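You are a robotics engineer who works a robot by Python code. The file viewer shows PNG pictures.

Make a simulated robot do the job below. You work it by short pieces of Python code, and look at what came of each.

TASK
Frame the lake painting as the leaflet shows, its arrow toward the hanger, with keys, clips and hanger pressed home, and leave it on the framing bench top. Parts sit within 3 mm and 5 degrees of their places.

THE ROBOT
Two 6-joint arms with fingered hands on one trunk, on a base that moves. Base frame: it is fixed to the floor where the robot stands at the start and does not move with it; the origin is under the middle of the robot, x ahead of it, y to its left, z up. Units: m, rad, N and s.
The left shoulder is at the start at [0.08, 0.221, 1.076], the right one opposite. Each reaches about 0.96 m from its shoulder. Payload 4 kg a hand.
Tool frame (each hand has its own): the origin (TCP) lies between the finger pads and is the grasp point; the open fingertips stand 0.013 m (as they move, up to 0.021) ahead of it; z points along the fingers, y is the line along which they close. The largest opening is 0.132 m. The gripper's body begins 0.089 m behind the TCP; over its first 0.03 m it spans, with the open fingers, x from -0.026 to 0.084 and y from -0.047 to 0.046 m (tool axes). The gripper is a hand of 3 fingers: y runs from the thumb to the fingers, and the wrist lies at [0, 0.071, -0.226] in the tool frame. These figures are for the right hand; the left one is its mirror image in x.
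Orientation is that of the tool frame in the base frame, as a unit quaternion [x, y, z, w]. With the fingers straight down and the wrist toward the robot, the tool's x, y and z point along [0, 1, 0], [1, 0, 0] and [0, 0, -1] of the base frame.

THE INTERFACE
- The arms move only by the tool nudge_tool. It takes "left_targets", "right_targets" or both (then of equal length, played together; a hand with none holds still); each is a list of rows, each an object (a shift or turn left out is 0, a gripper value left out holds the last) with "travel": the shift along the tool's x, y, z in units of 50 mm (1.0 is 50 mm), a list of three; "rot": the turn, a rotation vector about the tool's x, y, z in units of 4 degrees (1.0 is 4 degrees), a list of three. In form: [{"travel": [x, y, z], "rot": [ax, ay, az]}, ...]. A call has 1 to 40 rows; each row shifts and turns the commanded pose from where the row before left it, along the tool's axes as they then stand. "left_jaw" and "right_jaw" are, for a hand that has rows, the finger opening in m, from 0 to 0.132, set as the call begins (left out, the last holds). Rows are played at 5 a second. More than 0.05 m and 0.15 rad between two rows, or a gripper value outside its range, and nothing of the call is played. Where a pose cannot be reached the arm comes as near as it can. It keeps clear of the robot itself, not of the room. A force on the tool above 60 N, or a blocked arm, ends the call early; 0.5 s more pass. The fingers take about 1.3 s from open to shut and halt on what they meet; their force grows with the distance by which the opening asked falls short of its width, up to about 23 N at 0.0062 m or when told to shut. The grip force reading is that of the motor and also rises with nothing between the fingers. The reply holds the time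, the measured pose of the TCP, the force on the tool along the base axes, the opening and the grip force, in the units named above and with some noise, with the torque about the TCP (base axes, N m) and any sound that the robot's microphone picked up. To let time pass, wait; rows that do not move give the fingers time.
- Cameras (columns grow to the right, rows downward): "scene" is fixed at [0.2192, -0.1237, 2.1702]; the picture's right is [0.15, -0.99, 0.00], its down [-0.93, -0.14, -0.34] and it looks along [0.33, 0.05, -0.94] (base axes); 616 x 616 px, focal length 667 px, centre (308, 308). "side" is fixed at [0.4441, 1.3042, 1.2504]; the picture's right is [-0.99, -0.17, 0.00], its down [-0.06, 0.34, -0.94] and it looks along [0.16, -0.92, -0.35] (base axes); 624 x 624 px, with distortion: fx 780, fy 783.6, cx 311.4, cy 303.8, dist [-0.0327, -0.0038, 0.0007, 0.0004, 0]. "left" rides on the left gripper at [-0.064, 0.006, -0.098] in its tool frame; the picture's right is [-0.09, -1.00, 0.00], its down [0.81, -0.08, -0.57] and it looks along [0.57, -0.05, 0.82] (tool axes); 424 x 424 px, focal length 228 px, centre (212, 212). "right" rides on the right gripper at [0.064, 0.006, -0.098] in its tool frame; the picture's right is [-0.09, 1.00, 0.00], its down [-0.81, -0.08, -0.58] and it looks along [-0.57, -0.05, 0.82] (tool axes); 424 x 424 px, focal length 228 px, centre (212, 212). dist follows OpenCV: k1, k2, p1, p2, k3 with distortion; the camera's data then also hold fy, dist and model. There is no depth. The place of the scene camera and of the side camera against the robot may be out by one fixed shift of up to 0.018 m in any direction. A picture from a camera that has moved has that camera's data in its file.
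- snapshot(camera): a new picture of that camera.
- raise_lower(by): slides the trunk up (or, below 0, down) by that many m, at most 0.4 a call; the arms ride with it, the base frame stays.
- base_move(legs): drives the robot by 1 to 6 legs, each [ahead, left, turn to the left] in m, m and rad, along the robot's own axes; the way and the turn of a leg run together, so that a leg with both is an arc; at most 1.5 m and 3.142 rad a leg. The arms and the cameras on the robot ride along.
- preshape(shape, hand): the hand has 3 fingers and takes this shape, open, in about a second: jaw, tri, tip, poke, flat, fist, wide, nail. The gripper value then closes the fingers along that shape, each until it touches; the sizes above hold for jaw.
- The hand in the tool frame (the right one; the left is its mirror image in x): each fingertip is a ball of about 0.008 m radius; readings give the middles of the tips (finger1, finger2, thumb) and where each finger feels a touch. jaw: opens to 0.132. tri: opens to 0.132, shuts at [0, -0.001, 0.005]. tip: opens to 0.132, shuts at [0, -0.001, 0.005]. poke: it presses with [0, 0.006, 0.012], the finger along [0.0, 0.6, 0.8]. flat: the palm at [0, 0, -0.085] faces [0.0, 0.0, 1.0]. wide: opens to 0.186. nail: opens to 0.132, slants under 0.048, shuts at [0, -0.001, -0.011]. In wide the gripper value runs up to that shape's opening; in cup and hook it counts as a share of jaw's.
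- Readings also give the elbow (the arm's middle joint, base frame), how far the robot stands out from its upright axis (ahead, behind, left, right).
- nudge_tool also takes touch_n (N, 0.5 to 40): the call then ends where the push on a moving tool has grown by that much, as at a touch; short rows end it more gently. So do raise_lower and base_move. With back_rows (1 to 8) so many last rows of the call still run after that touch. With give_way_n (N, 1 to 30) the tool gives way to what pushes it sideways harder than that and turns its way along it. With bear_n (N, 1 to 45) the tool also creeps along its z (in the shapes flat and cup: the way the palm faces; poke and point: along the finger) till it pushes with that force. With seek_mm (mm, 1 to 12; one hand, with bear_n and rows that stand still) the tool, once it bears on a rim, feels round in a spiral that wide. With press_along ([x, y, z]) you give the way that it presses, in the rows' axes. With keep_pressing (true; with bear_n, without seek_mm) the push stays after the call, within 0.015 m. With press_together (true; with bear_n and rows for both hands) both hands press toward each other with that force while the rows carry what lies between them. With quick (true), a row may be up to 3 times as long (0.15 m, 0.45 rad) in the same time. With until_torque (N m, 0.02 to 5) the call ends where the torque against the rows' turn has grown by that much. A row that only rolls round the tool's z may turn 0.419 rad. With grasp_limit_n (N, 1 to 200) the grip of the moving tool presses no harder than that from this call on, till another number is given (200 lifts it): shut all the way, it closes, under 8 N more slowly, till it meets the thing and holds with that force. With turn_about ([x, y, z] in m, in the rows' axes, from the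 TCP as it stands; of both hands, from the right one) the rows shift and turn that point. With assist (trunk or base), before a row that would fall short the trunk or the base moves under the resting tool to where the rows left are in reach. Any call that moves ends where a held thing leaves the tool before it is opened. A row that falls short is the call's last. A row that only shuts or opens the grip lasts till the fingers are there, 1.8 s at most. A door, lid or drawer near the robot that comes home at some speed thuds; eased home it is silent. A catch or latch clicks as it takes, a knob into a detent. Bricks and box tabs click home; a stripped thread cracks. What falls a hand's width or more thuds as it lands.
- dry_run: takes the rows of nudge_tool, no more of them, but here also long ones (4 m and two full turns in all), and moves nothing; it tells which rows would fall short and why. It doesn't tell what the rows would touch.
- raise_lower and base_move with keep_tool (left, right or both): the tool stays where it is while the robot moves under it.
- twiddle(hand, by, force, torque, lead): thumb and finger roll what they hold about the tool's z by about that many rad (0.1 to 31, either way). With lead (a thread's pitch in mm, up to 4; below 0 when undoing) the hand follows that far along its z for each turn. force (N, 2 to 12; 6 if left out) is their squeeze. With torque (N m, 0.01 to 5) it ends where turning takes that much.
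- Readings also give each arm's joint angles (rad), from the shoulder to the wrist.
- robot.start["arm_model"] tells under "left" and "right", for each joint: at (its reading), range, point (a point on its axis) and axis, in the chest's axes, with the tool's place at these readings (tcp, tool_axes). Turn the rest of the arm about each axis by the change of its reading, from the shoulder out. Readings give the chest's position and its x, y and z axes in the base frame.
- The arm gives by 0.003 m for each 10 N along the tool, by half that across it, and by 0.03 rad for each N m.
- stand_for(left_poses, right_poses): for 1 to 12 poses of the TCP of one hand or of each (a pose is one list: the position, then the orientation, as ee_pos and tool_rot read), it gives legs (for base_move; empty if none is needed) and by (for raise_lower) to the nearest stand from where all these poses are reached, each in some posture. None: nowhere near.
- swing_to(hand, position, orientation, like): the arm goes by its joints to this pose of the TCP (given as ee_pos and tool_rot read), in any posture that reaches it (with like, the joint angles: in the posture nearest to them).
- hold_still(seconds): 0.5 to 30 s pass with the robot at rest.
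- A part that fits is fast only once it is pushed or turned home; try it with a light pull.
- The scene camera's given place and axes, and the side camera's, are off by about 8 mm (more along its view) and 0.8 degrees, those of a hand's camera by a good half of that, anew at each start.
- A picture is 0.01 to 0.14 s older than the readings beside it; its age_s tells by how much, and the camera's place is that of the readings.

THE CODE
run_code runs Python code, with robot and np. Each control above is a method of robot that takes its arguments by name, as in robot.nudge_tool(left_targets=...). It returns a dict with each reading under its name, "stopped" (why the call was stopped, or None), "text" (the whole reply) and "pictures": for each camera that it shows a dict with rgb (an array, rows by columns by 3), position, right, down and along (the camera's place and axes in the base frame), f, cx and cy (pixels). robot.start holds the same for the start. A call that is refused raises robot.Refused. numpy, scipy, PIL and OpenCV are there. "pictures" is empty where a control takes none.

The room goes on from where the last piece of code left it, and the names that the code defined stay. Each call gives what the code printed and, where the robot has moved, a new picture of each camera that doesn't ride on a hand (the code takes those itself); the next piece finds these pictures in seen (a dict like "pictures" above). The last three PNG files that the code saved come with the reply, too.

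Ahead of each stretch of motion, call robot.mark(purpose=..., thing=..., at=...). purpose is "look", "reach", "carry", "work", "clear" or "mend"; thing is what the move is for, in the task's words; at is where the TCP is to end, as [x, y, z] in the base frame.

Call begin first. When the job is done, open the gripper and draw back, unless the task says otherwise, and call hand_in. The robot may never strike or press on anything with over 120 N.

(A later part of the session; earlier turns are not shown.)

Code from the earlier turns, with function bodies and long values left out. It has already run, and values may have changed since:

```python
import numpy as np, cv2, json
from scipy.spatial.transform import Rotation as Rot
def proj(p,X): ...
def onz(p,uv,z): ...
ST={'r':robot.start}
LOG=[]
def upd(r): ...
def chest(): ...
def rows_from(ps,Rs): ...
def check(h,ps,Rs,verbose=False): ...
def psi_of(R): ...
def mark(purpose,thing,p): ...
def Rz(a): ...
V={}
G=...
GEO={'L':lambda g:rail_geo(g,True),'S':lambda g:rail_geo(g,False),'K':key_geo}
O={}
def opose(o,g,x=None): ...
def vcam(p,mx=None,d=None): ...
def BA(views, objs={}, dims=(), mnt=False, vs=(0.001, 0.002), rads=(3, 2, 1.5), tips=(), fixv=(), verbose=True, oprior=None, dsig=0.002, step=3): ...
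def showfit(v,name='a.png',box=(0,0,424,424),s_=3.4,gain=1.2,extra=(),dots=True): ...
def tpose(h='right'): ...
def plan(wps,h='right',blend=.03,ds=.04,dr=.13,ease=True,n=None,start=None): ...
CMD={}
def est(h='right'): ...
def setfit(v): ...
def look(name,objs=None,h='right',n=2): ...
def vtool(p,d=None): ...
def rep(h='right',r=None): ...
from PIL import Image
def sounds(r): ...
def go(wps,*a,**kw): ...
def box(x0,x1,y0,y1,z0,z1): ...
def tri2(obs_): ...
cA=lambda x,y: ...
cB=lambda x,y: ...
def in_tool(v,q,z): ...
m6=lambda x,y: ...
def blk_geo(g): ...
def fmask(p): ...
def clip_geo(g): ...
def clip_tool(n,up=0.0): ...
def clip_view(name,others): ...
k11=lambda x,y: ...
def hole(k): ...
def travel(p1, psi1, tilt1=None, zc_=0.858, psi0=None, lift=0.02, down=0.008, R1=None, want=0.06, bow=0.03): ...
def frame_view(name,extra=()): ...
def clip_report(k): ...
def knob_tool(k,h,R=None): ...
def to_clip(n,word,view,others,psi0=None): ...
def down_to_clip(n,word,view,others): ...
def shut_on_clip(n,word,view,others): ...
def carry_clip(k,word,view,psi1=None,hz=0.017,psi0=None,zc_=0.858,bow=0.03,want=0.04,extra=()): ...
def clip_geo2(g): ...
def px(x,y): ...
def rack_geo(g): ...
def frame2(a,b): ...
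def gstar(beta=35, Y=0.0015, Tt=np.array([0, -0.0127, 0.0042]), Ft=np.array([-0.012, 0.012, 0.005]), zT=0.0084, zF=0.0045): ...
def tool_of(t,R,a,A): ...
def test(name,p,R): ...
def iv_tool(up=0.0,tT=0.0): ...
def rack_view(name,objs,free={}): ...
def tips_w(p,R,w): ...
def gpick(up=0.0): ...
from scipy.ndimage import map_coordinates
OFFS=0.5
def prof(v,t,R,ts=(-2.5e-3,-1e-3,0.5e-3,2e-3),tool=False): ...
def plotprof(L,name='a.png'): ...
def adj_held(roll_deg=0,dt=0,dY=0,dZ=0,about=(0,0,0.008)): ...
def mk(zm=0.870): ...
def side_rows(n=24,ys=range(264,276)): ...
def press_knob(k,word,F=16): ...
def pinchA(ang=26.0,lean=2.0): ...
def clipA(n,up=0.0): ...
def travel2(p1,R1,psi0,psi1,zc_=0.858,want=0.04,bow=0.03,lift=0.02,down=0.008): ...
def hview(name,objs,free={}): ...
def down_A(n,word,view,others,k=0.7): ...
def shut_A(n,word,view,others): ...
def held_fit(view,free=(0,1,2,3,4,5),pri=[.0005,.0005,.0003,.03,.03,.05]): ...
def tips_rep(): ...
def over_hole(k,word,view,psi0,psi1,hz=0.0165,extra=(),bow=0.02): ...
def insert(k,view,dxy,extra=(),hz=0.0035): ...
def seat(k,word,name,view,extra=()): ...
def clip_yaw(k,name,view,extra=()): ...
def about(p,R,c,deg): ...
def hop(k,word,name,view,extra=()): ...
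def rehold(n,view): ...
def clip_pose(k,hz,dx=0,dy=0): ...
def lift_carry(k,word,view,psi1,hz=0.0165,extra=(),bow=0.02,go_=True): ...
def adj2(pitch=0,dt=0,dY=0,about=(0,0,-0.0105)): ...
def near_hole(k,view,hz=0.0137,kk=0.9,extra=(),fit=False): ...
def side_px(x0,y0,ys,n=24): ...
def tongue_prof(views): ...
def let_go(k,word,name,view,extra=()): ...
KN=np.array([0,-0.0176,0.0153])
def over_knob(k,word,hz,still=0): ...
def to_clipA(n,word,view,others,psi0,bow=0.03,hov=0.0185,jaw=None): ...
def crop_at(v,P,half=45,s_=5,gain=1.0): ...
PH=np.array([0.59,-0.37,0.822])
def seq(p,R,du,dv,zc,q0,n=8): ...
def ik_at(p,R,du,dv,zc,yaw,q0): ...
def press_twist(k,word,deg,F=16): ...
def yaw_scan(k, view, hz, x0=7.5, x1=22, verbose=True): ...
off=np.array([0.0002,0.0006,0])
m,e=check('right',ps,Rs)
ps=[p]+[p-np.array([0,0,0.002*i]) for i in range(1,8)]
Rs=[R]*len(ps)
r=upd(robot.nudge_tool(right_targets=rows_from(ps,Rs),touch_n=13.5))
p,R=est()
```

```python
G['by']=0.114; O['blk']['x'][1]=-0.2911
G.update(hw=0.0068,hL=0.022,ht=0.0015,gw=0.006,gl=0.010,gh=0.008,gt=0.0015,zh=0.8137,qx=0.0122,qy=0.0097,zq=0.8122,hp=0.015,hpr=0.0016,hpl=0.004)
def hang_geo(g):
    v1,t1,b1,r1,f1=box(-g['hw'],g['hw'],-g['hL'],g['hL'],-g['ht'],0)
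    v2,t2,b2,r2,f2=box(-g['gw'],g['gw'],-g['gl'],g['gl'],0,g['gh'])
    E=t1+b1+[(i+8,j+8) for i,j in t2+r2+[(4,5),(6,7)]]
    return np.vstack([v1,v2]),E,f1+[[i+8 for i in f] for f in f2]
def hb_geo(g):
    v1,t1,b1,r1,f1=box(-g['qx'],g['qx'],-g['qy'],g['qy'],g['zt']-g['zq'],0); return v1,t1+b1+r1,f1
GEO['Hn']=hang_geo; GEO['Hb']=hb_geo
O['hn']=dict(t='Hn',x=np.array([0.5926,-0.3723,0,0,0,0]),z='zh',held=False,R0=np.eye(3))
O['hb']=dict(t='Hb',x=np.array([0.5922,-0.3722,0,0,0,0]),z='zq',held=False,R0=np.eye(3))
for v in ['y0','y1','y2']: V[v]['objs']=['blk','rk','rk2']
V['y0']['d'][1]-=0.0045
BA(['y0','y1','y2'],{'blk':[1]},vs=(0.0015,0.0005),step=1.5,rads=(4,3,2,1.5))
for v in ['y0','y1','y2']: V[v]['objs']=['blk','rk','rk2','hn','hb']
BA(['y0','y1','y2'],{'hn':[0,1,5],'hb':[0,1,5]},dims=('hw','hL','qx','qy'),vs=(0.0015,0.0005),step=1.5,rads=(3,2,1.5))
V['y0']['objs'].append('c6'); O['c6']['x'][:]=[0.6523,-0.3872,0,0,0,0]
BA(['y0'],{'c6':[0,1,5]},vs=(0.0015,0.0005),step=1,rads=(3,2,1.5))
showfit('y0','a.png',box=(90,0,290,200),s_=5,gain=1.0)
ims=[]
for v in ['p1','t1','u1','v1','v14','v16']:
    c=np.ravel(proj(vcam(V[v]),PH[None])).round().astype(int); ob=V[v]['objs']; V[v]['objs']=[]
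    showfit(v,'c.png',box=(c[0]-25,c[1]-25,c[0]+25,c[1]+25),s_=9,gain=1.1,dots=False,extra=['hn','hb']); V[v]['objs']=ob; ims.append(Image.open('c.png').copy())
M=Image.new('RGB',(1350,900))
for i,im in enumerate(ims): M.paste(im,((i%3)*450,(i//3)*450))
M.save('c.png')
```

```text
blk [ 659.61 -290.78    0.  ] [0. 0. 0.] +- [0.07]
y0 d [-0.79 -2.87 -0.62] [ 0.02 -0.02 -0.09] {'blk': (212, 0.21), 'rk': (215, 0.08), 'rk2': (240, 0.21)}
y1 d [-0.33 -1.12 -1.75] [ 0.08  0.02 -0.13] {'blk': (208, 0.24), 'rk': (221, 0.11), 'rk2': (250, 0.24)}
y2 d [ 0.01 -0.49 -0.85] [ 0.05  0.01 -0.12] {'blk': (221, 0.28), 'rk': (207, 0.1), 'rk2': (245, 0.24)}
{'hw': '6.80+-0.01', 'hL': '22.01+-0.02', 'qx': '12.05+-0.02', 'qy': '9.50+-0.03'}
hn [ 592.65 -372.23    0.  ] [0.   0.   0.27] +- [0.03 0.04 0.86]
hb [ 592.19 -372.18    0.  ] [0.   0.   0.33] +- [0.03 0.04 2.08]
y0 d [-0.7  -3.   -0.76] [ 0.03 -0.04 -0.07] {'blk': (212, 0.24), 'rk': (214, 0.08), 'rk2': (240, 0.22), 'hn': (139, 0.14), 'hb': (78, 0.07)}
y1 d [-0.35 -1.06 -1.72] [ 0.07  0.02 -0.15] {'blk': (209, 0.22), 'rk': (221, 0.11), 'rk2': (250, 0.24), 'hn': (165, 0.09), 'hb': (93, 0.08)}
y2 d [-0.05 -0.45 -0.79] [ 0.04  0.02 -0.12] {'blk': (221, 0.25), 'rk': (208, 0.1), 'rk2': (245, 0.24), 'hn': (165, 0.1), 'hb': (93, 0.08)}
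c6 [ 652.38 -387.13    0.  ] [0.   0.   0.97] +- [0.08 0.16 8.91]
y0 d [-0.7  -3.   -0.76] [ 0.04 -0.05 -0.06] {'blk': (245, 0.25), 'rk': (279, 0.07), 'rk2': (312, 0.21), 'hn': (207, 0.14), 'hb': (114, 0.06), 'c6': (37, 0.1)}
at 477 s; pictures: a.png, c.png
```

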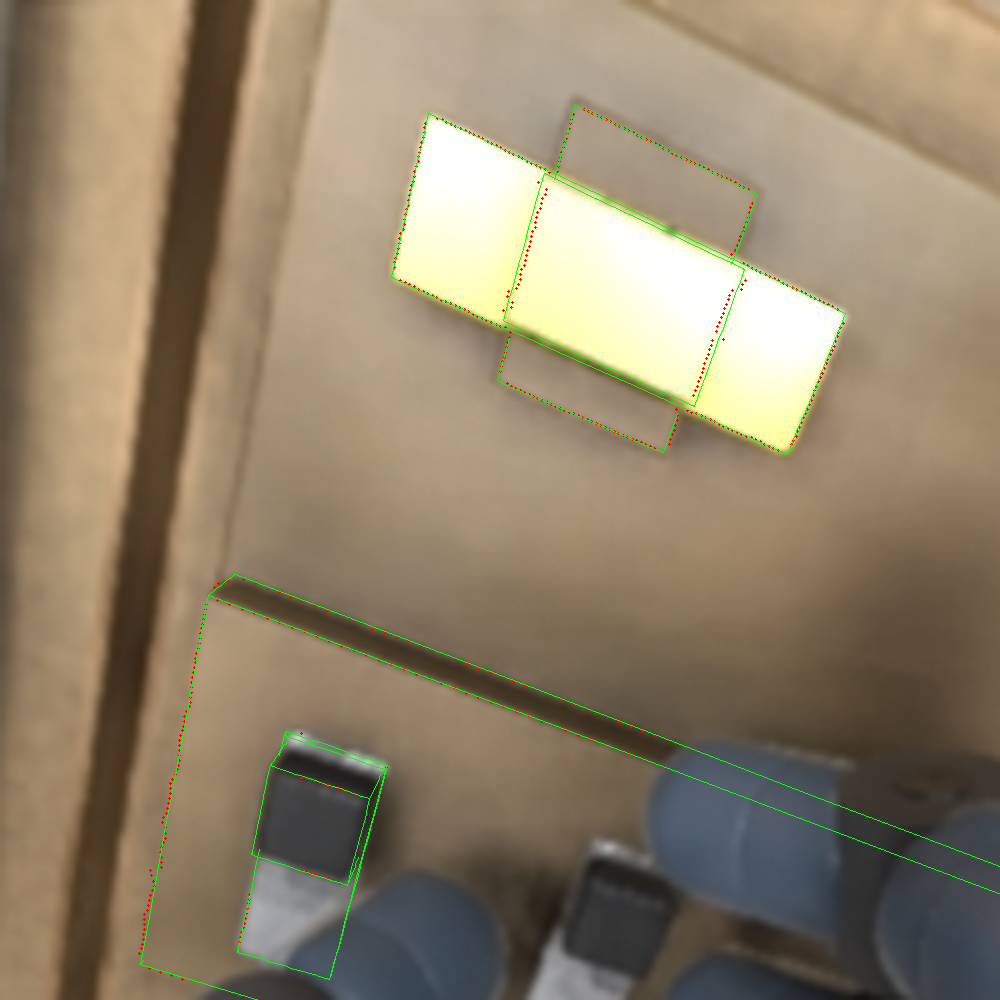

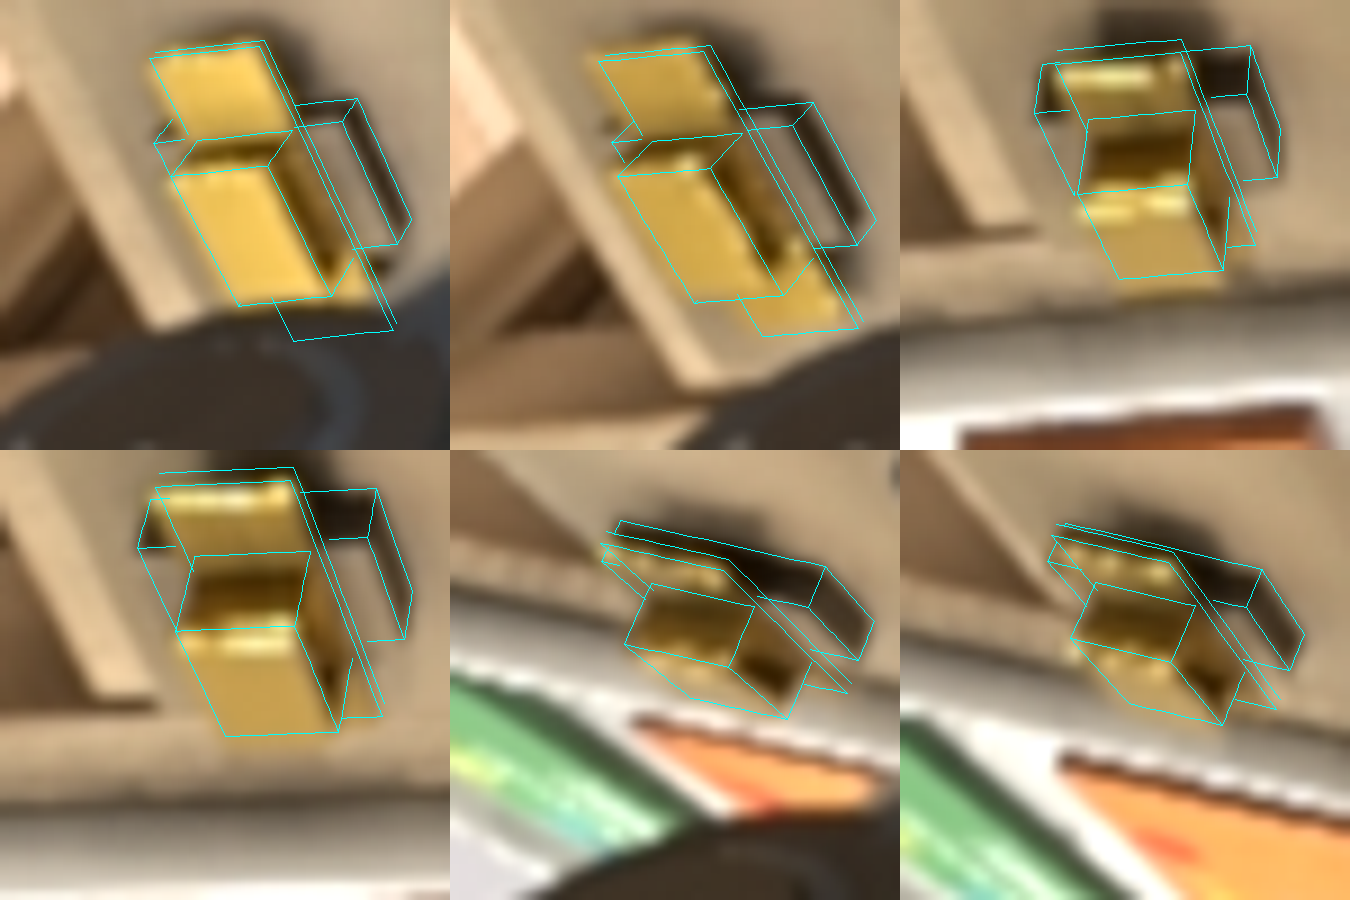

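```python
O['c6']['x'][5]=0.008
p,R=clipA('c6',0.0185); p=p+np.array([0,0.002,0])
w=travel2(p,R,91.2,116.0,bow=0.03)
ps,Rs=plan(w,'right',0.012,0.04,0.14,start=est()); m,e=check('right',ps,Rs,verbose=True)
```

```text
extra lean 0 margins [0.27 0.34 0.53 0.77 1.03 0.66]
[0.6754 0.3556 0.8402] [-0.8296  0.5187  0.5437 -0.4723 -1.6121 -0.6492] 0.0
[0.6761 0.3481 0.8576] [-0.8182  0.4336  0.7486 -0.4837 -1.7131 -0.7159] 0.0
[0.6795 0.3093 0.858 ] [-0.7562  0.3298  0.9128 -0.5216 -1.7334 -0.8097] 0.0
[0.6825 0.2705 0.858 ] [-0.6898  0.2431  1.0388 -0.563  -1.7223 -0.9046] 0.0
[0.6855 0.2317 0.858 ] [-0.616   0.1705  1.1373 -0.6019 -1.6916 -0.9984] 0.0
[0.6881 0.1928 0.858 ] [-0.5347  0.1085  1.2167 -0.6369 -1.6459 -1.092 ] 0.0
[0.6898 0.1539 0.858 ] [-0.446   0.0551  1.2814 -0.6674 -1.5878 -1.1862] 0.0
[0.6915 0.115  0.858 ] [-0.3491  0.0125  1.3307 -0.6928 -1.5184 -1.2822] 0.0
[0.6922 0.0761 0.858 ] [-0.2454 -0.0217  1.3688 -0.7117 -1.4404 -1.3804] 0.0
[0.6919 0.0371 0.858 ] [-0.1357 -0.0472  1.3962 -0.7231 -1.3557 -1.4818] 0.0
[ 0.6916 -0.0018  0.858 ] [-0.0212 -0.0606  1.4104 -0.7257 -1.2663 -1.5874] 0.0
[ 0.6898 -0.0407  0.858 ] [ 0.0955 -0.0655  1.4156 -0.718  -1.1755 -1.6978] 0.0
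[ 0.6872 -0.0795  0.858 ] [ 0.2124 -0.0601  1.41   -0.6988 -1.0858 -1.8136] 0.0
[ 0.6846 -0.1184  0.858 ] [ 0.3264 -0.0424  1.3913 -0.6675 -0.9999 -1.9345] 0.0
[ 0.6805 -0.1571  0.858 ] [ 0.4364 -0.0164  1.3632 -0.6239 -0.9197 -2.0611] 0.0
[ 0.6759 -0.1958  0.858 ] [ 0.5401  0.02    1.3225 -0.5688 -0.8464 -2.192 ] 0.0
[ 0.6712 -0.2345  0.858 ] [ 0.6358  0.0677  1.2669 -0.5044 -0.7803 -2.3251] 0.0
[ 0.6655 -0.273   0.858 ] [ 0.7243  0.124   1.1979 -0.432  -0.72   -2.4603] 0.0
[ 0.6596 -0.3115  0.858 ] [ 0.8045  0.1913  1.1104 -0.3548 -0.6633 -2.5948] 0.0
[ 0.6537 -0.3499  0.8571] [ 0.8741  0.2755  0.9911 -0.2851 -0.6068 -2.7181] 0.0
[ 0.6493 -0.3766  0.8538] [ 0.9112  0.357   0.8609 -0.272  -0.5617 -2.7701] 0.0
[ 0.6475 -0.3881  0.8523] [ 0.926   0.397   0.7943 -0.2704 -0.5373 -2.7878] 0.0
check right rows 21 min margins [0.94 1.09 0.51 2.14 0.27 0.21] ik err 0.0000 max dq 0.20 end q [ 0.93  0.4   0.79 -0.27 -0.54 -2.79]
at 477 s; pictures: none, as the robot has not moved
```

```python
p0,R0=est(); st=(p0+np.array([0,0,0.007]),R0)
ps,Rs=plan(w,'right',0.012,0.04,0.14,start=st); ps=[p0]+list(ps); Rs=[R0]+list(Rs)
m,e=check('right',ps,Rs); assert m>0 and e<0.002
mark('reach','clip 6',clipA('c6',0)[0])
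r=upd(robot.nudge_tool(right_targets=rows_from(ps,Rs)+[{'travel':[0,0,0],'rot':[0,0,0]}]*2)); rep(); print(tpose('right')[0],ps[-1])
look('z0',['blk','rk','rk2','hn','hb'],n=4); V['z0']['tight']=True
BA(['z0'],{},vs=(0.002,0.0005),step=1.5,rads=(6,4,3,2,1.5))
V['z0']['objs'].append('c6'); BA(['z0'],{'c6':[0,1,5]},vs=(0.002,0.0005),step=1,rads=(2,1.5,1.2)); setfit('z0')
showfit('z0','a.png',box=(110,0,340,280),s_=4)
p1,R1=est(); print('offset to grasp',np.round((clipA('c6',0)[0]-p1)*1000,1))
```

```text
check right rows 22 min margins [0.94 1.09 0.51 2.14 0.27 0.21] ik err 0.0000 max dq 0.16 end q [ 0.93  0.4   0.79 -0.27 -0.54 -2.79]
t 482.6 right p [ 0.6502 -0.3893  0.8427] psi 116.4 F [-0.3  0.2  0. ] w 0.0133 grip 0.0 stopped None
[ 0.6478 -0.3895  0.8422] [ 0.6475 -0.3881  0.8523]
z0 d [-0.19 -1.35 -1.27] [ 0.04  0.03 -0.07] {'blk': (95, 0.32), 'rk': (152, 0.09), 'rk2': (173, 0.23), 'hn': (133, 0.17), 'hb': (62, 0.23)}
c6 [ 651.98 -388.16    0.  ] [ 0.    0.   -0.97] +- [0.07 0.08 5.91]
z0 d [-0.19 -1.35 -1.26] [ 0.04  0.04 -0.05] {'blk': (97, 0.34), 'rk': (216, 0.07), 'rk2': (229, 0.2), 'hn': (200, 0.17), 'hb': (94, 0.22), 'c6': (99, 0.14)}
offset to grasp [-1.4 -0.2 -7.2]
at 483 s; pictures: scene, side, a.png
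```

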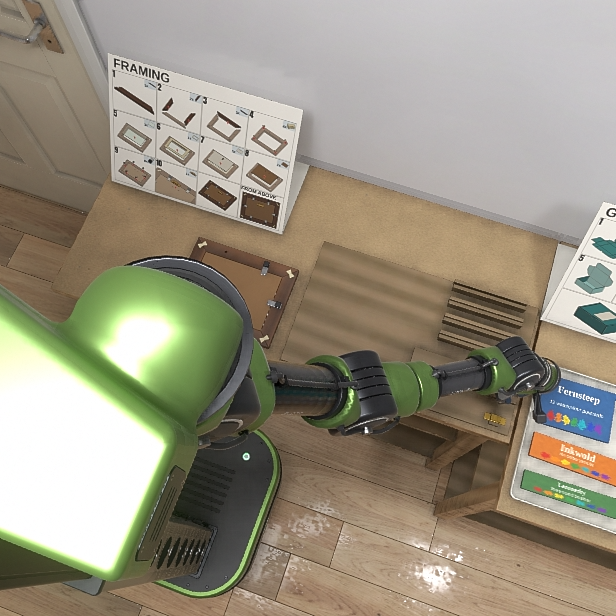

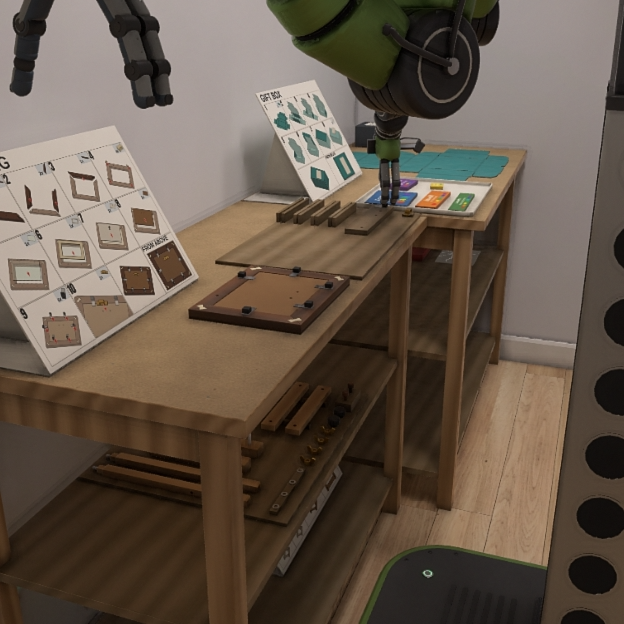

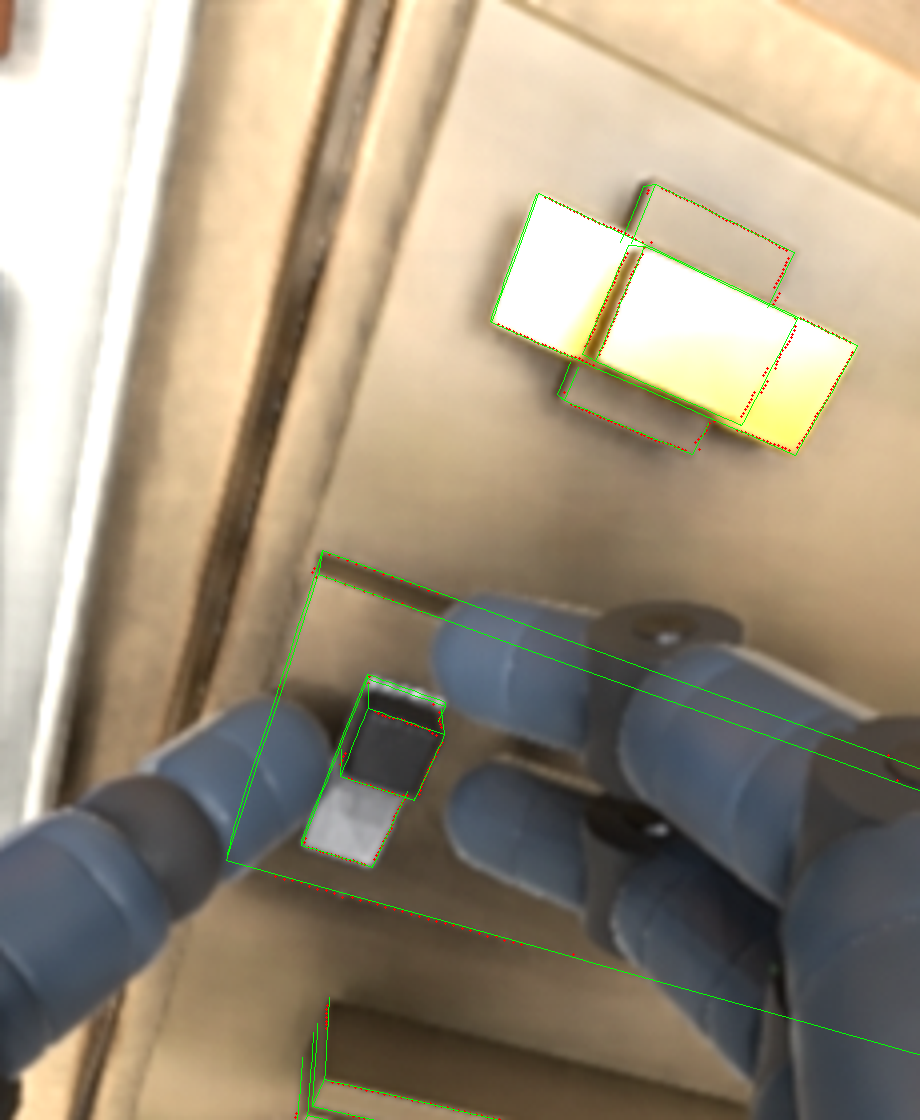

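```python
pt,Rt=clipA('c6',0)
for x in (-0.005,0,0.005): print('thumb nail',np.round((pt+Rt@(KN+[x,0.0005,0]))*1000,1))
print('holder end',(O['blk']['x'][1]-G['by'])*1000, 'top',G['zk'])
cm=vcam(V['z0']); print([np.round(onz(cm,(110+a/4,b/4),G['zk'])*1000,1) for a,b in ((313,572),(280,680))])
print(ST['r']['right_fingertips'],ST['r']['right_width'],chest()[0])
showfit('z0','a.png',box=(150,125,260,235),s_=9,gain=1.2)
```

```text
thumb nail [ 658.2 -404.3  818.1]
thumb nail [ 653.7 -406.5  818.3]
thumb nail [ 649.2 -408.6  818.5]
holder end -404.7798985894934 top 0.8181674042541758
[array([ 634.7, -405.6,  818.2]), array([ 651.2, -405.4,  818.2])]
[[0.0122, 0.015, 0.0053], [-0.012, 0.0151, 0.005], [0.0, -0.0157, 0.0042]] 0.0133 [0.2577 0.2826 1.5703]
at 483 s; pictures: a.png
```

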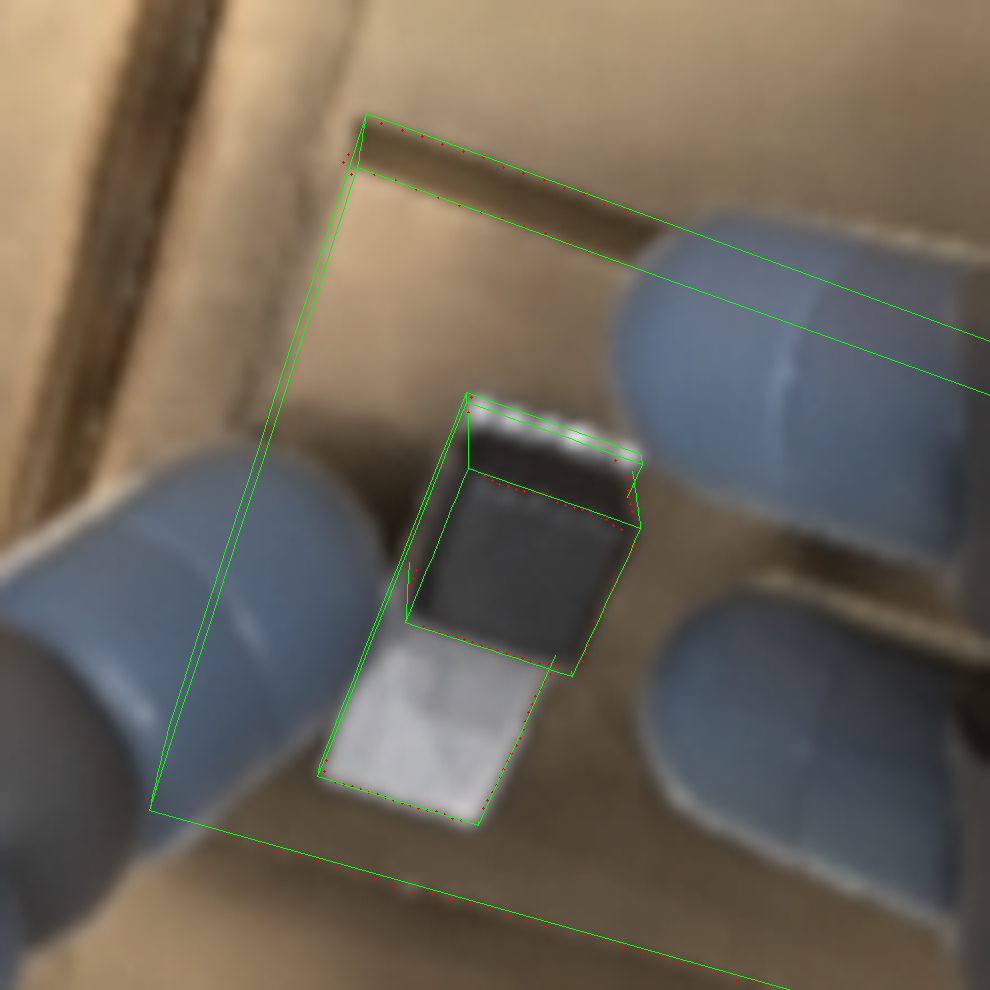

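```python
p0,R0=est(); pt,Rt=clipA('c6',0); off=np.array([0.0002,0.0006,0])
ps=[p0]+[pt+off+[0,0,z] for z in (0.0058,0.004,0.0027,0.0016,0.0006,-0.0004,-0.0014,-0.0024)]; Rs=[R0]+[Rt]*8
ps.append(ps[-1]+np.array([0,0,0.0003])); Rs.append(Rt)
mark('reach','clip 6',pt)
r=upd(robot.nudge_tool(right_targets=rows_from(ps,Rs),touch_n=1.7,back_rows=1)); rep()
hview('z1',['c6','blk','rk','rk2','hn','hb'],{'c6':[0,1,5]}); showfit('z1','a.png',box=(150,130,290,270),s_=7)
p1,R1=est(); print('offset to grasp',np.round((clipA('c6',0)[0]-p1)*1000,1),'rot',np.round(np.degrees(Rot.from_matrix(clipA('c6',0)[1]@R1.T).as_rotvec()),2), r['right_fingertips'])
```

```text
t 485.2 right p [ 0.6477 -0.3879  0.8347] psi 115.0 F [-0.1 -0.  -0.1] w 0.0143 grip 0.1 stopped None
    {'a touch in row 8; it went on from row 9': ''}
z1 d [-0.55 -0.98 -1.39] [ 0.05  0.01 -0.06] {'c6': (74, 0.13), 'blk': (100, 0.33), 'rk': (151, 0.08), 'rk2': (172, 0.21), 'hn': (143, 0.15), 'hb': (66, 0.23)}
c6 [ 651.98 -388.14    0.  ] [ 0.   0.  -0.9] +- [0.06 0.09 6.17]
z1 d [-0.56 -0.99 -1.39] [ 0.05  0.01 -0.06] {'c6': (102, 0.12), 'blk': (100, 0.33), 'rk': (217, 0.07), 'rk2': (226, 0.2), 'hn': (211, 0.13), 'hb': (97, 0.22)}
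offset to grasp [ 0.1 -1.3  0.5] rot [0.   0.13 0.02] [[0.0122, 0.015, 0.0053], [-0.012, 0.0151, 0.005], [-0.0001, -0.017, 0.0048]]
at 485 s; pictures: scene, side, a.png
```

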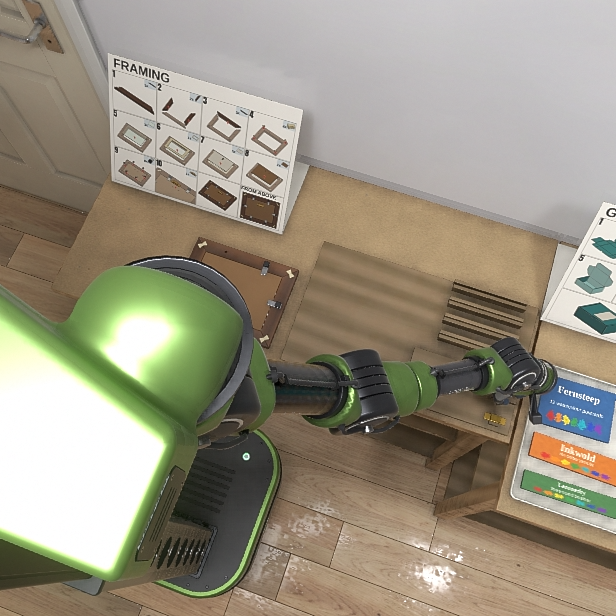

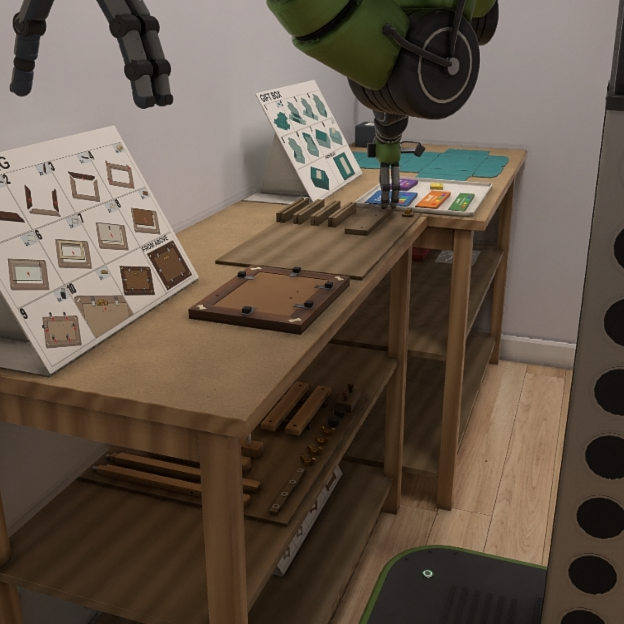

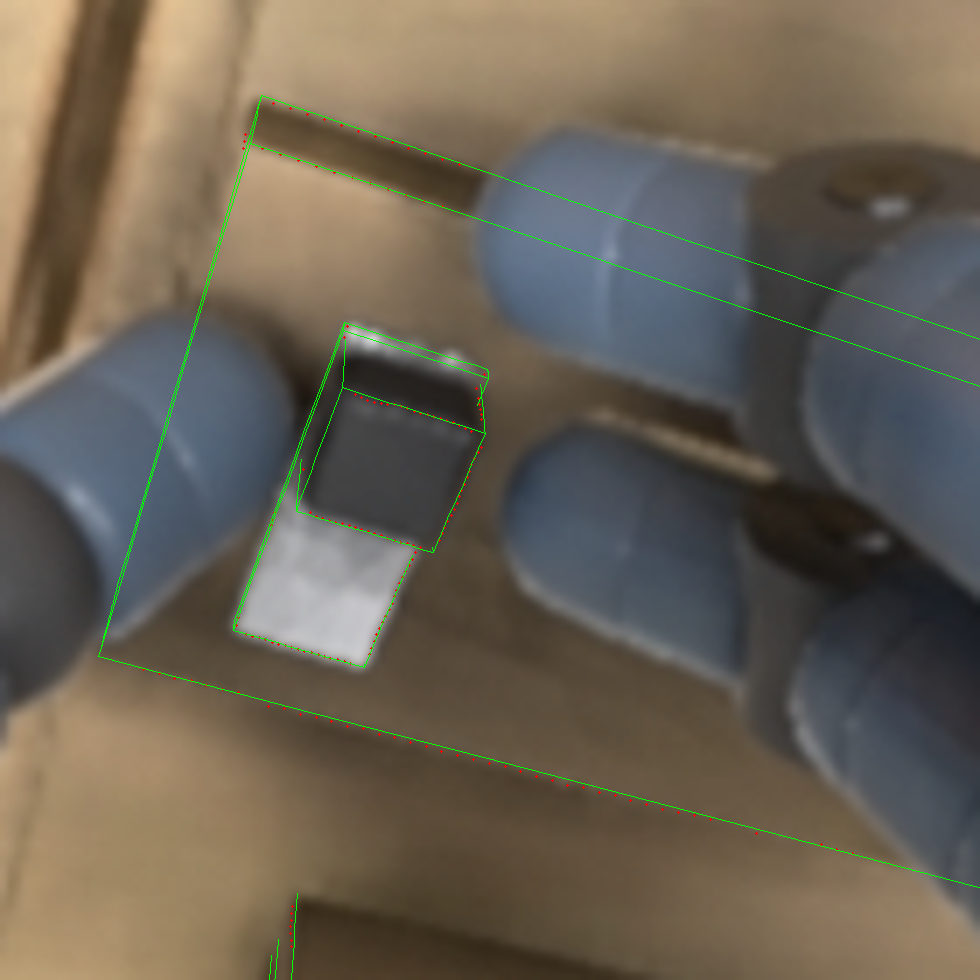

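```python
shut_A('c6','clip 6','z2',['hn','hb'])
rehold('c6','z2'); tongue_prof(['z2'])
```

```text
t 486.7 right p [ 0.6481 -0.3891  0.8347] psi 115.0 F [0.2 0.6 0. ] w 0.0074 grip 4.2 stopped None
    {'right_touch': [None, [-0.0077, 0.006, 0.0048], [-0.003, -0.0053, 0.0039]]}
[[0.0122, 0.0063, 0.0032], [-0.0121, 0.0123, 0.0049], [0.0003, -0.0107, 0.0024]]
z2 d [ 0.08 -0.56 -0.63] [ 0.04  0.02 -0.05] {'c6': (40, 0.47), 'hn': (143, 0.17), 'hb': (67, 0.28), 'blk': (96, 0.32), 'rk': (142, 0.08), 'rk2': (166, 0.23)}
c6 [ 652.13 -387.99    0.  ] [-0.56 -1.13 -4.18] +- [ 0.07  0.27 25.56  5.39 16.07]
z2 d [ 0.08 -0.65 -0.62] [ 0.04  0.03 -0.06] {'c6': (61, 0.11), 'hn': (212, 0.12), 'hb': (99, 0.21), 'blk': (98, 0.31), 'rk': (206, 0.07), 'rk2': (218, 0.22)}
clip moved [ 0.15  0.15  0.   -0.56 -1.13 -3.29]
in hand [-6.17  0.06 12.14]
tips [[-18.6, -3.6, 9.9], [-0.4, 13.5, 7.4], [0.1, -12.6, 9.7]] touch [None, [-1.2, 5.9, 7.5], [0.3, -6.3, 8.2]]
in hand [-6.19  0.08 12.14] [ 0.   -1.15 -4.3 ]
z2 tongue end, knob far, knob near, tongue side (px, + outward along t / y): [0.24, -0.43, 0.16, 0.19]
at 487 s; pictures: scene, side, a.png
```

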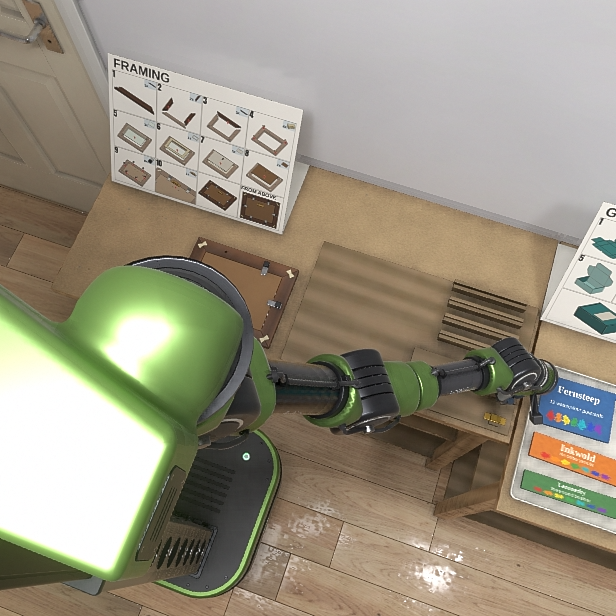

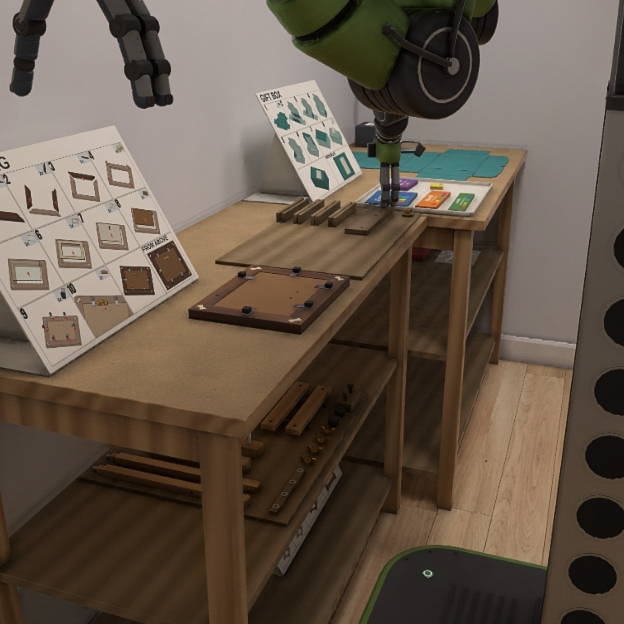

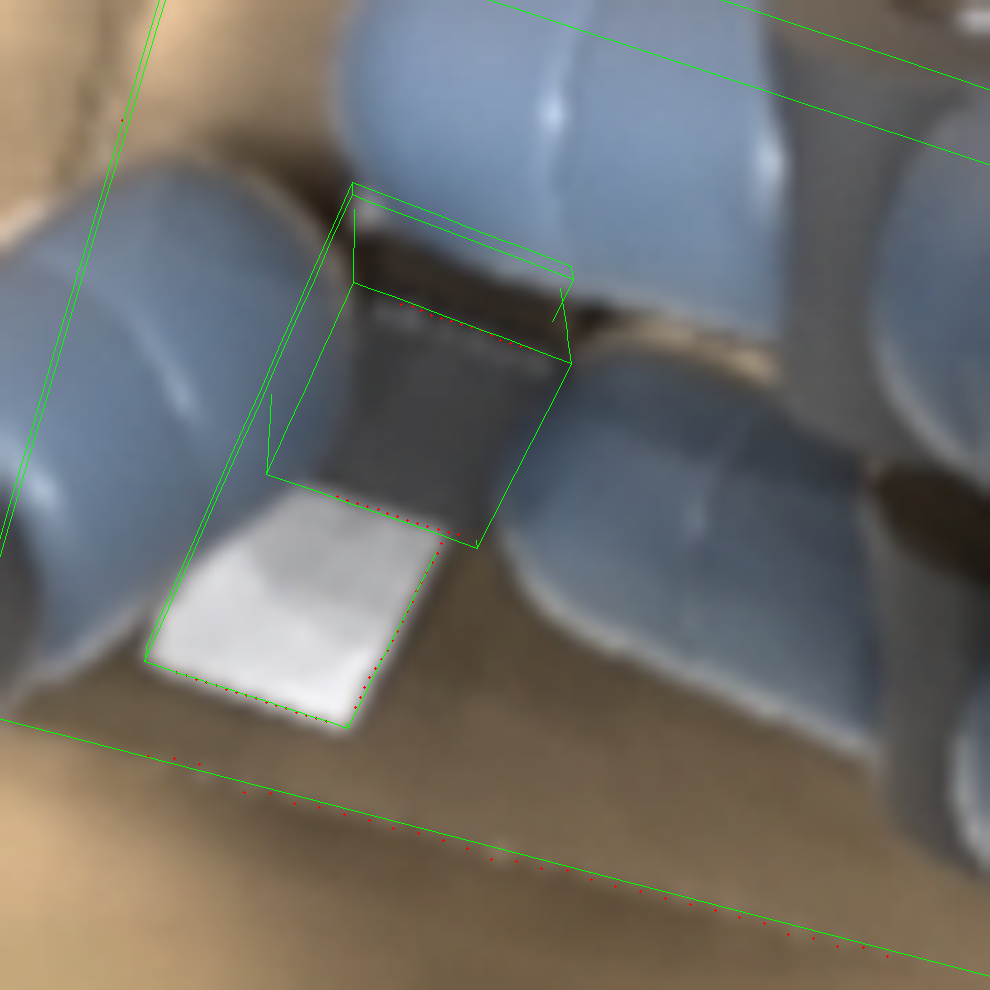

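```python
YAWPRE=-5.5
p0,R0=est(); p,R=clip_pose('FL',0.0170,dx=-0.0007)
up=[p0+[0,0,s] for s in (0,0.0015,0.004,0.008,0.013,0.019,0.023)]
w=travel2(p,R,115,psi_of(R),bow=0.0,zc_=0.858)[1:]
ps,Rs=plan(w,'right',0.005,0.04,0.14,True,None,start=(up[-1],R0))
ps=up[:-1]+list(ps); Rs=[R0]*(len(up)-1)+list(Rs)
m,e=check('right',ps,Rs); print(p,psi_of(R),len(ps))
assert m>=0 and e<0.002
rows=rows_from(ps,Rs)+[{'travel':[0,0,0],'rot':[0,0,0]}]*2; assert len(rows)<=40
mark('carry','clip 6 to its hole in the far rail',clip_pose('FL',0.004)[0])
r=upd(robot.nudge_tool(right_targets=rows))
if not r['stopped']: CMD[('right',len(LOG))]=(ps[-1],Rs[-1])
rep(); print(sounds(r))
look('z3',['F'],n=4); V['z3']['tight']=True
BA(['z3'],{},vs=(0.002,0.0005),step=2,rads=(6,4,3,2,1.5)); setfit('z3'); V['z3']['objs']=['F','Ch','k1','k2','k3','k4','k5']
clip_report('FL'); tips_rep(); tongue_prof(['z3'])
showfit('z3','a.png',s_=2.4); showfit('z3','b.png',box=(170,160,260,250),s_=11,gain=1.4,dots=False)
```

```text
extra lean 0 margins [0.46 0.94 0.47 0.14 0.04 0.21 0.54]
check right rows 32 min margins [0.94 1.32 0.61 2.15 0.04 0.25] ik err 0.0000 max dq 0.24 end q [-0.35  0.35  0.84  0.71 -1.29  1.25]
[0.7607 0.2834 0.845 ] -66.3403068004877 33
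t 494.0 right p [0.7579 0.2862 0.8466] psi -66.2 F [ 0.1  0.2 -0.2] w 0.0045 grip 4.4 stopped None
    {'right_touch': [None, [-0.0092, 0.005, 0.0047], [-0.0041, -0.0052, 0.0067]]}
[]
z3 d [-1.14  1.68  0.38] [-0.02 -0.02  0.07] {'F': (530, 0.28)}
clip origin rel hole mm [ 1.85 -2.63 18.08] pin tip [ 1.85 -2.62  7.08] rot [ 0.1  0.  -5.3]
tips [[-18.6, -3.5, 9.9], [0.6, 12.0, 6.7], [1.1, -12.8, 7.7]] touch [None, [0.6, 5.8, 7.4], [1.0, -5.6, 5.4]]
z3 tongue end, knob far, knob near, tongue side (px, + outward along t / y): [-0.97, -1.21, 0.76, -0.9]
at 494 s; pictures: scene, side, a.png, b.png
```

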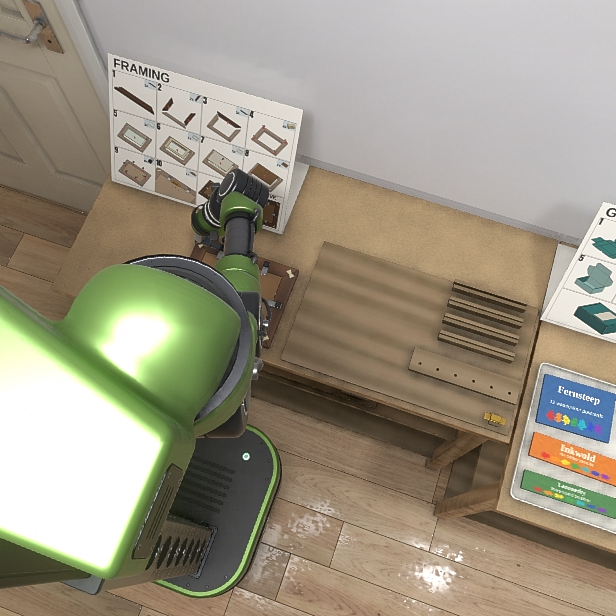

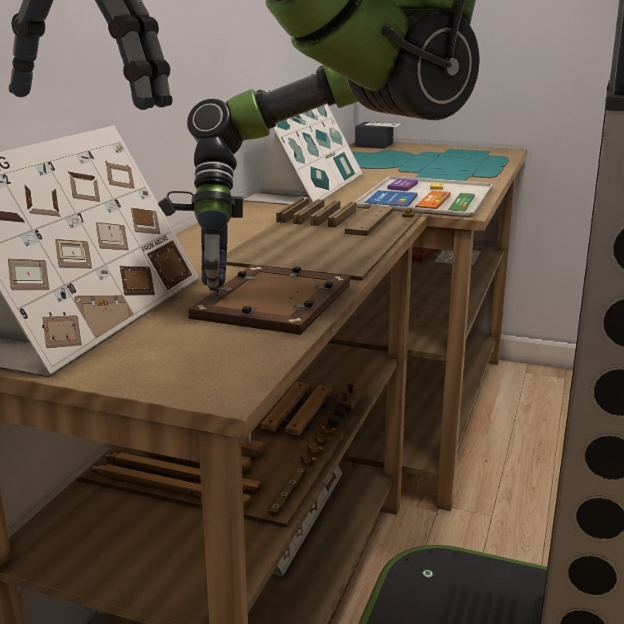

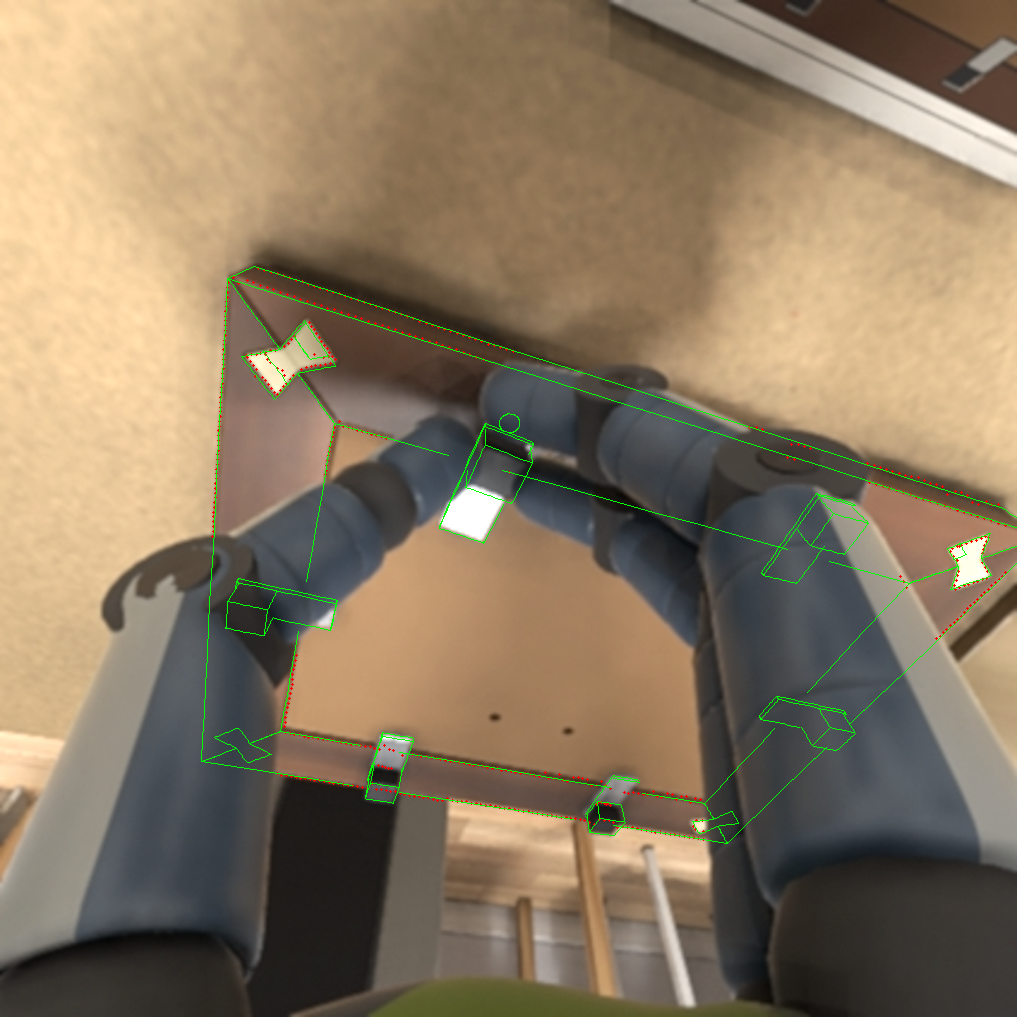

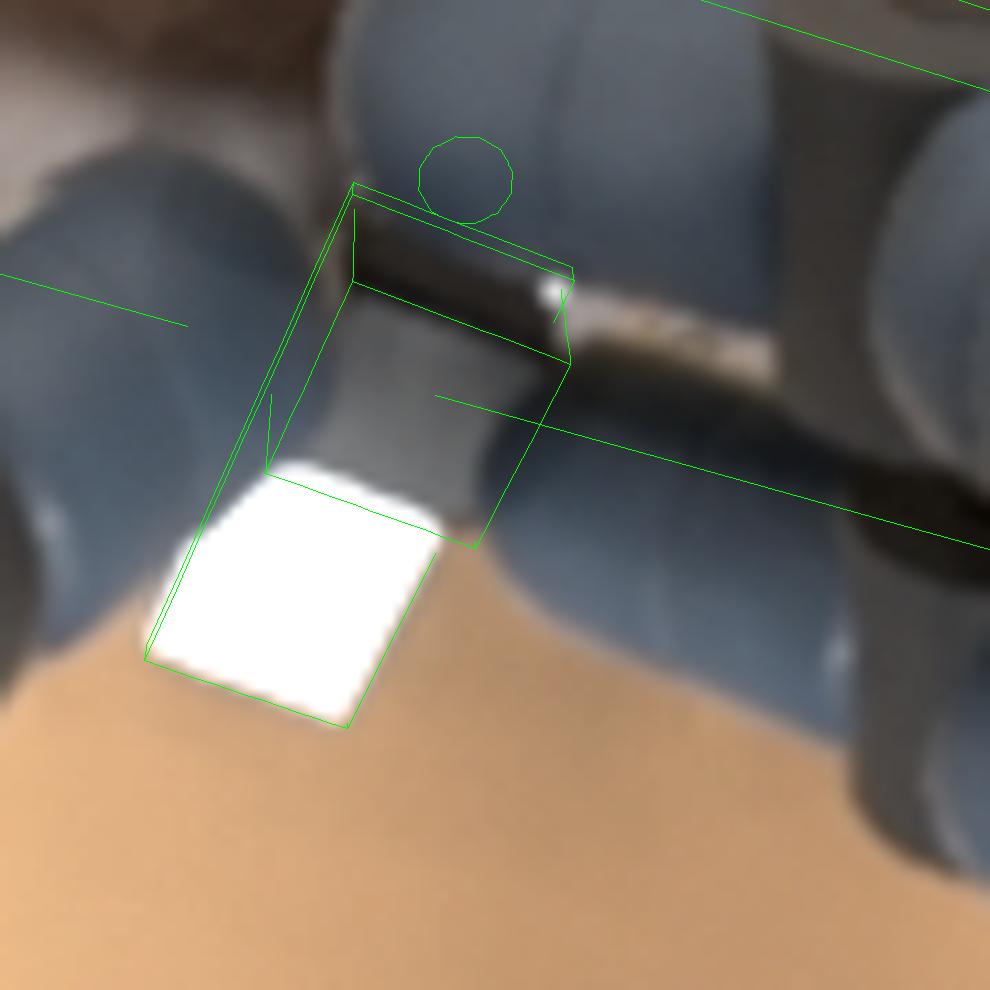

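```python
p0,R0=est(); p,R=clip_pose('FL',0.0145,dx=-0.0008,dy=0.0002); d=p-p0; d[:2]*=0.9
r=go([(p0+d,R)],ds=0.003,still=2)
frame_view('z4',['Ch','k1','k2','k3','k4','k5']); clip_report('FL'); tips_rep(); tongue_prof(['z4'])
def edges_prof(v,verbose=True):
    t,R=opose(O['Ch'],G); p=V[v]; cm=vcam(p); tp,tR=vtool(p); P=lambda x:np.ravel(proj(cm,(tp+tR@(t+R@np.array(x)))[None]))
    im=np.asarray(p['rgb']).astype(float)[...,2]; res={}
    for nm,a,b,ax in (('end',[0.0238,-0.0045,0],[0.0238,0.0045,0],0),('kfar',[0.0056,-0.002,0.008],[0.0056,0.003,0.008],0),('knear',[-0.0056,-0.0035,0.008],[-0.0056,0.0035,0.008],0),('side',[0.011,0.006,0],[0.022,0.006,0],1)):
        A,B=P(a),P(b); e=(B-A)/np.linalg.norm(B-A); d=np.array([-e[1],e[0]]); ref=P(np.array(a)+([0.001,0,0] if ax==0 else [0,0.001,0]))-A
        if d@ref<0: d=-d
        s=np.arange(-3,3.01,0.05); ks=np.linspace(0,1,15); o=[]
        for k in ks:
            c=A+(B-A)*k; g=map_coordinates(im,[c[1]+s*d[1]-OFFS,c[0]+s*d[0]-OFFS],order=3); gr=np.gradient(g)*(1 if nm in('kfar','knear') else -1); w_=np.clip(gr-0.5*gr.max(),0,None); o.append((s*w_).sum()/w_.sum())
        c=np.polyfit((ks-.5)*np.linalg.norm(B-A),o,1); res[nm]=(round(c[1],2),round(np.degrees(c[0]),1))
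    if verbose: print(v,{k:tuple(map(float,x)) for k,x in res.items()})
    return res
for v in ('z1','z2','z3','z4'): edges_prof(v)
ims=[Image.fromarray(np.asarray(V[v]['rgb']).astype(np.uint8)).crop((175,168,240,233)).resize((650,650),Image.BICUBIC) for v in ('z2','z4')]
M=Image.new('RGB',(1300,650)); M.paste(ims[0],(0,0)); M.paste(ims[1],(650,0)); M.save('a.png')
side_px(217,295,range(286,299),n=32)
```

```text
check right rows 4 min margins [1.52 1.49 0.8  2.15 0.71 1.75] ik err 0.0000 max dq 0.01 end q [-0.34  0.35  0.84  0.71 -1.29  1.24]
t 496.1 right p [0.7618 0.2833 0.8422] psi -66.2 F [ 0.1  0.  -0.1] w 0.0045 grip 4.8 stopped None
    {'right_touch': [None, [-0.0085, 0.0055, 0.0051], [-0.0046, -0.0055, 0.0062]]}
   cam [0.7611 0.2823 0.8413] err mm [ 0.6 -1.1 -1.2] deg [-0.09 -0.03  0.25]
z4 d [ 0.82 -0.03 -0.54] [-0.01 -0.01  0.06] {'F': (503, 0.3)}
clip origin rel hole mm [-1.72  0.31 13.59] pin tip [-1.73  0.32  2.59] rot [ 0.   0.  -5.3]
tips [[-18.6, -3.5, 9.9], [0.6, 12.0, 6.7], [1.1, -12.8, 7.7]] touch [None, [-0.3, 5.9, 7.0], [1.7, -5.6, 5.9]]
z4 tongue end, knob far, knob near, tongue side (px, + outward along t / y): [-0.92, -1.24, 0.74, -0.85]
z1 {'end': (-0.31, -3.0), 'kfar': (-0.28, -2.0), 'knear': (0.17, -1.4), 'side': (-0.39, 2.9)}
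z2 {'end': (0.25, -0.4), 'kfar': (-0.39, -1.6), 'knear': (0.16, -1.6), 'side': (0.2, -1.0)}
z3 {'end': (-0.96, 1.5), 'kfar': (-1.26, 2.9), 'knear': (0.77, 0.9), 'side': (-0.85, -1.5)}
z4 {'end': (-0.93, 1.4), 'kfar': (-1.3, 3.3), 'knear': (0.75, 0.6), 'side': (-0.81, -1.5)}
col [211 212 213 214 215 216 217 218 219 220 221 222 223]
286 [51 49 49 49 49 47 30 12  9 14 24 48 61]
287 [48 48 47 48 48 40 20  8 10 28 51 59 60]
288 [50 48 47 45 32 33  6 13 32 56 60 71 70]
289 [33 31 26 23 27 24 24 55 68 66 65 77 80]
290 [12 11 13 20 29 39 47 59 66 72 78 84 82]
291 [14 12 12 23 21 18 25 37 43 44 41 46 58]
292 [45 35 29 38 27 16 23 32 34 32 31 32 35]
293 [37 34 33 40 27 13 20 31 32 33 35 35 35]
294 [33 31 32 36 23 12 19 28 30 31 33 33 34]
295 [37 35 33 31 28 18 15 23 31 33 34 33 33]
296 [37 37 37 35 39 36 33 33 33 33 34 33 31]
297 [37 37 37 37 36 36 35 33 33 33 31 26 26]
298 [37 38 39 40 39 37 36 35 35 33 27 31 48]
at 496 s; pictures: scene, side, a.png, c.png
```

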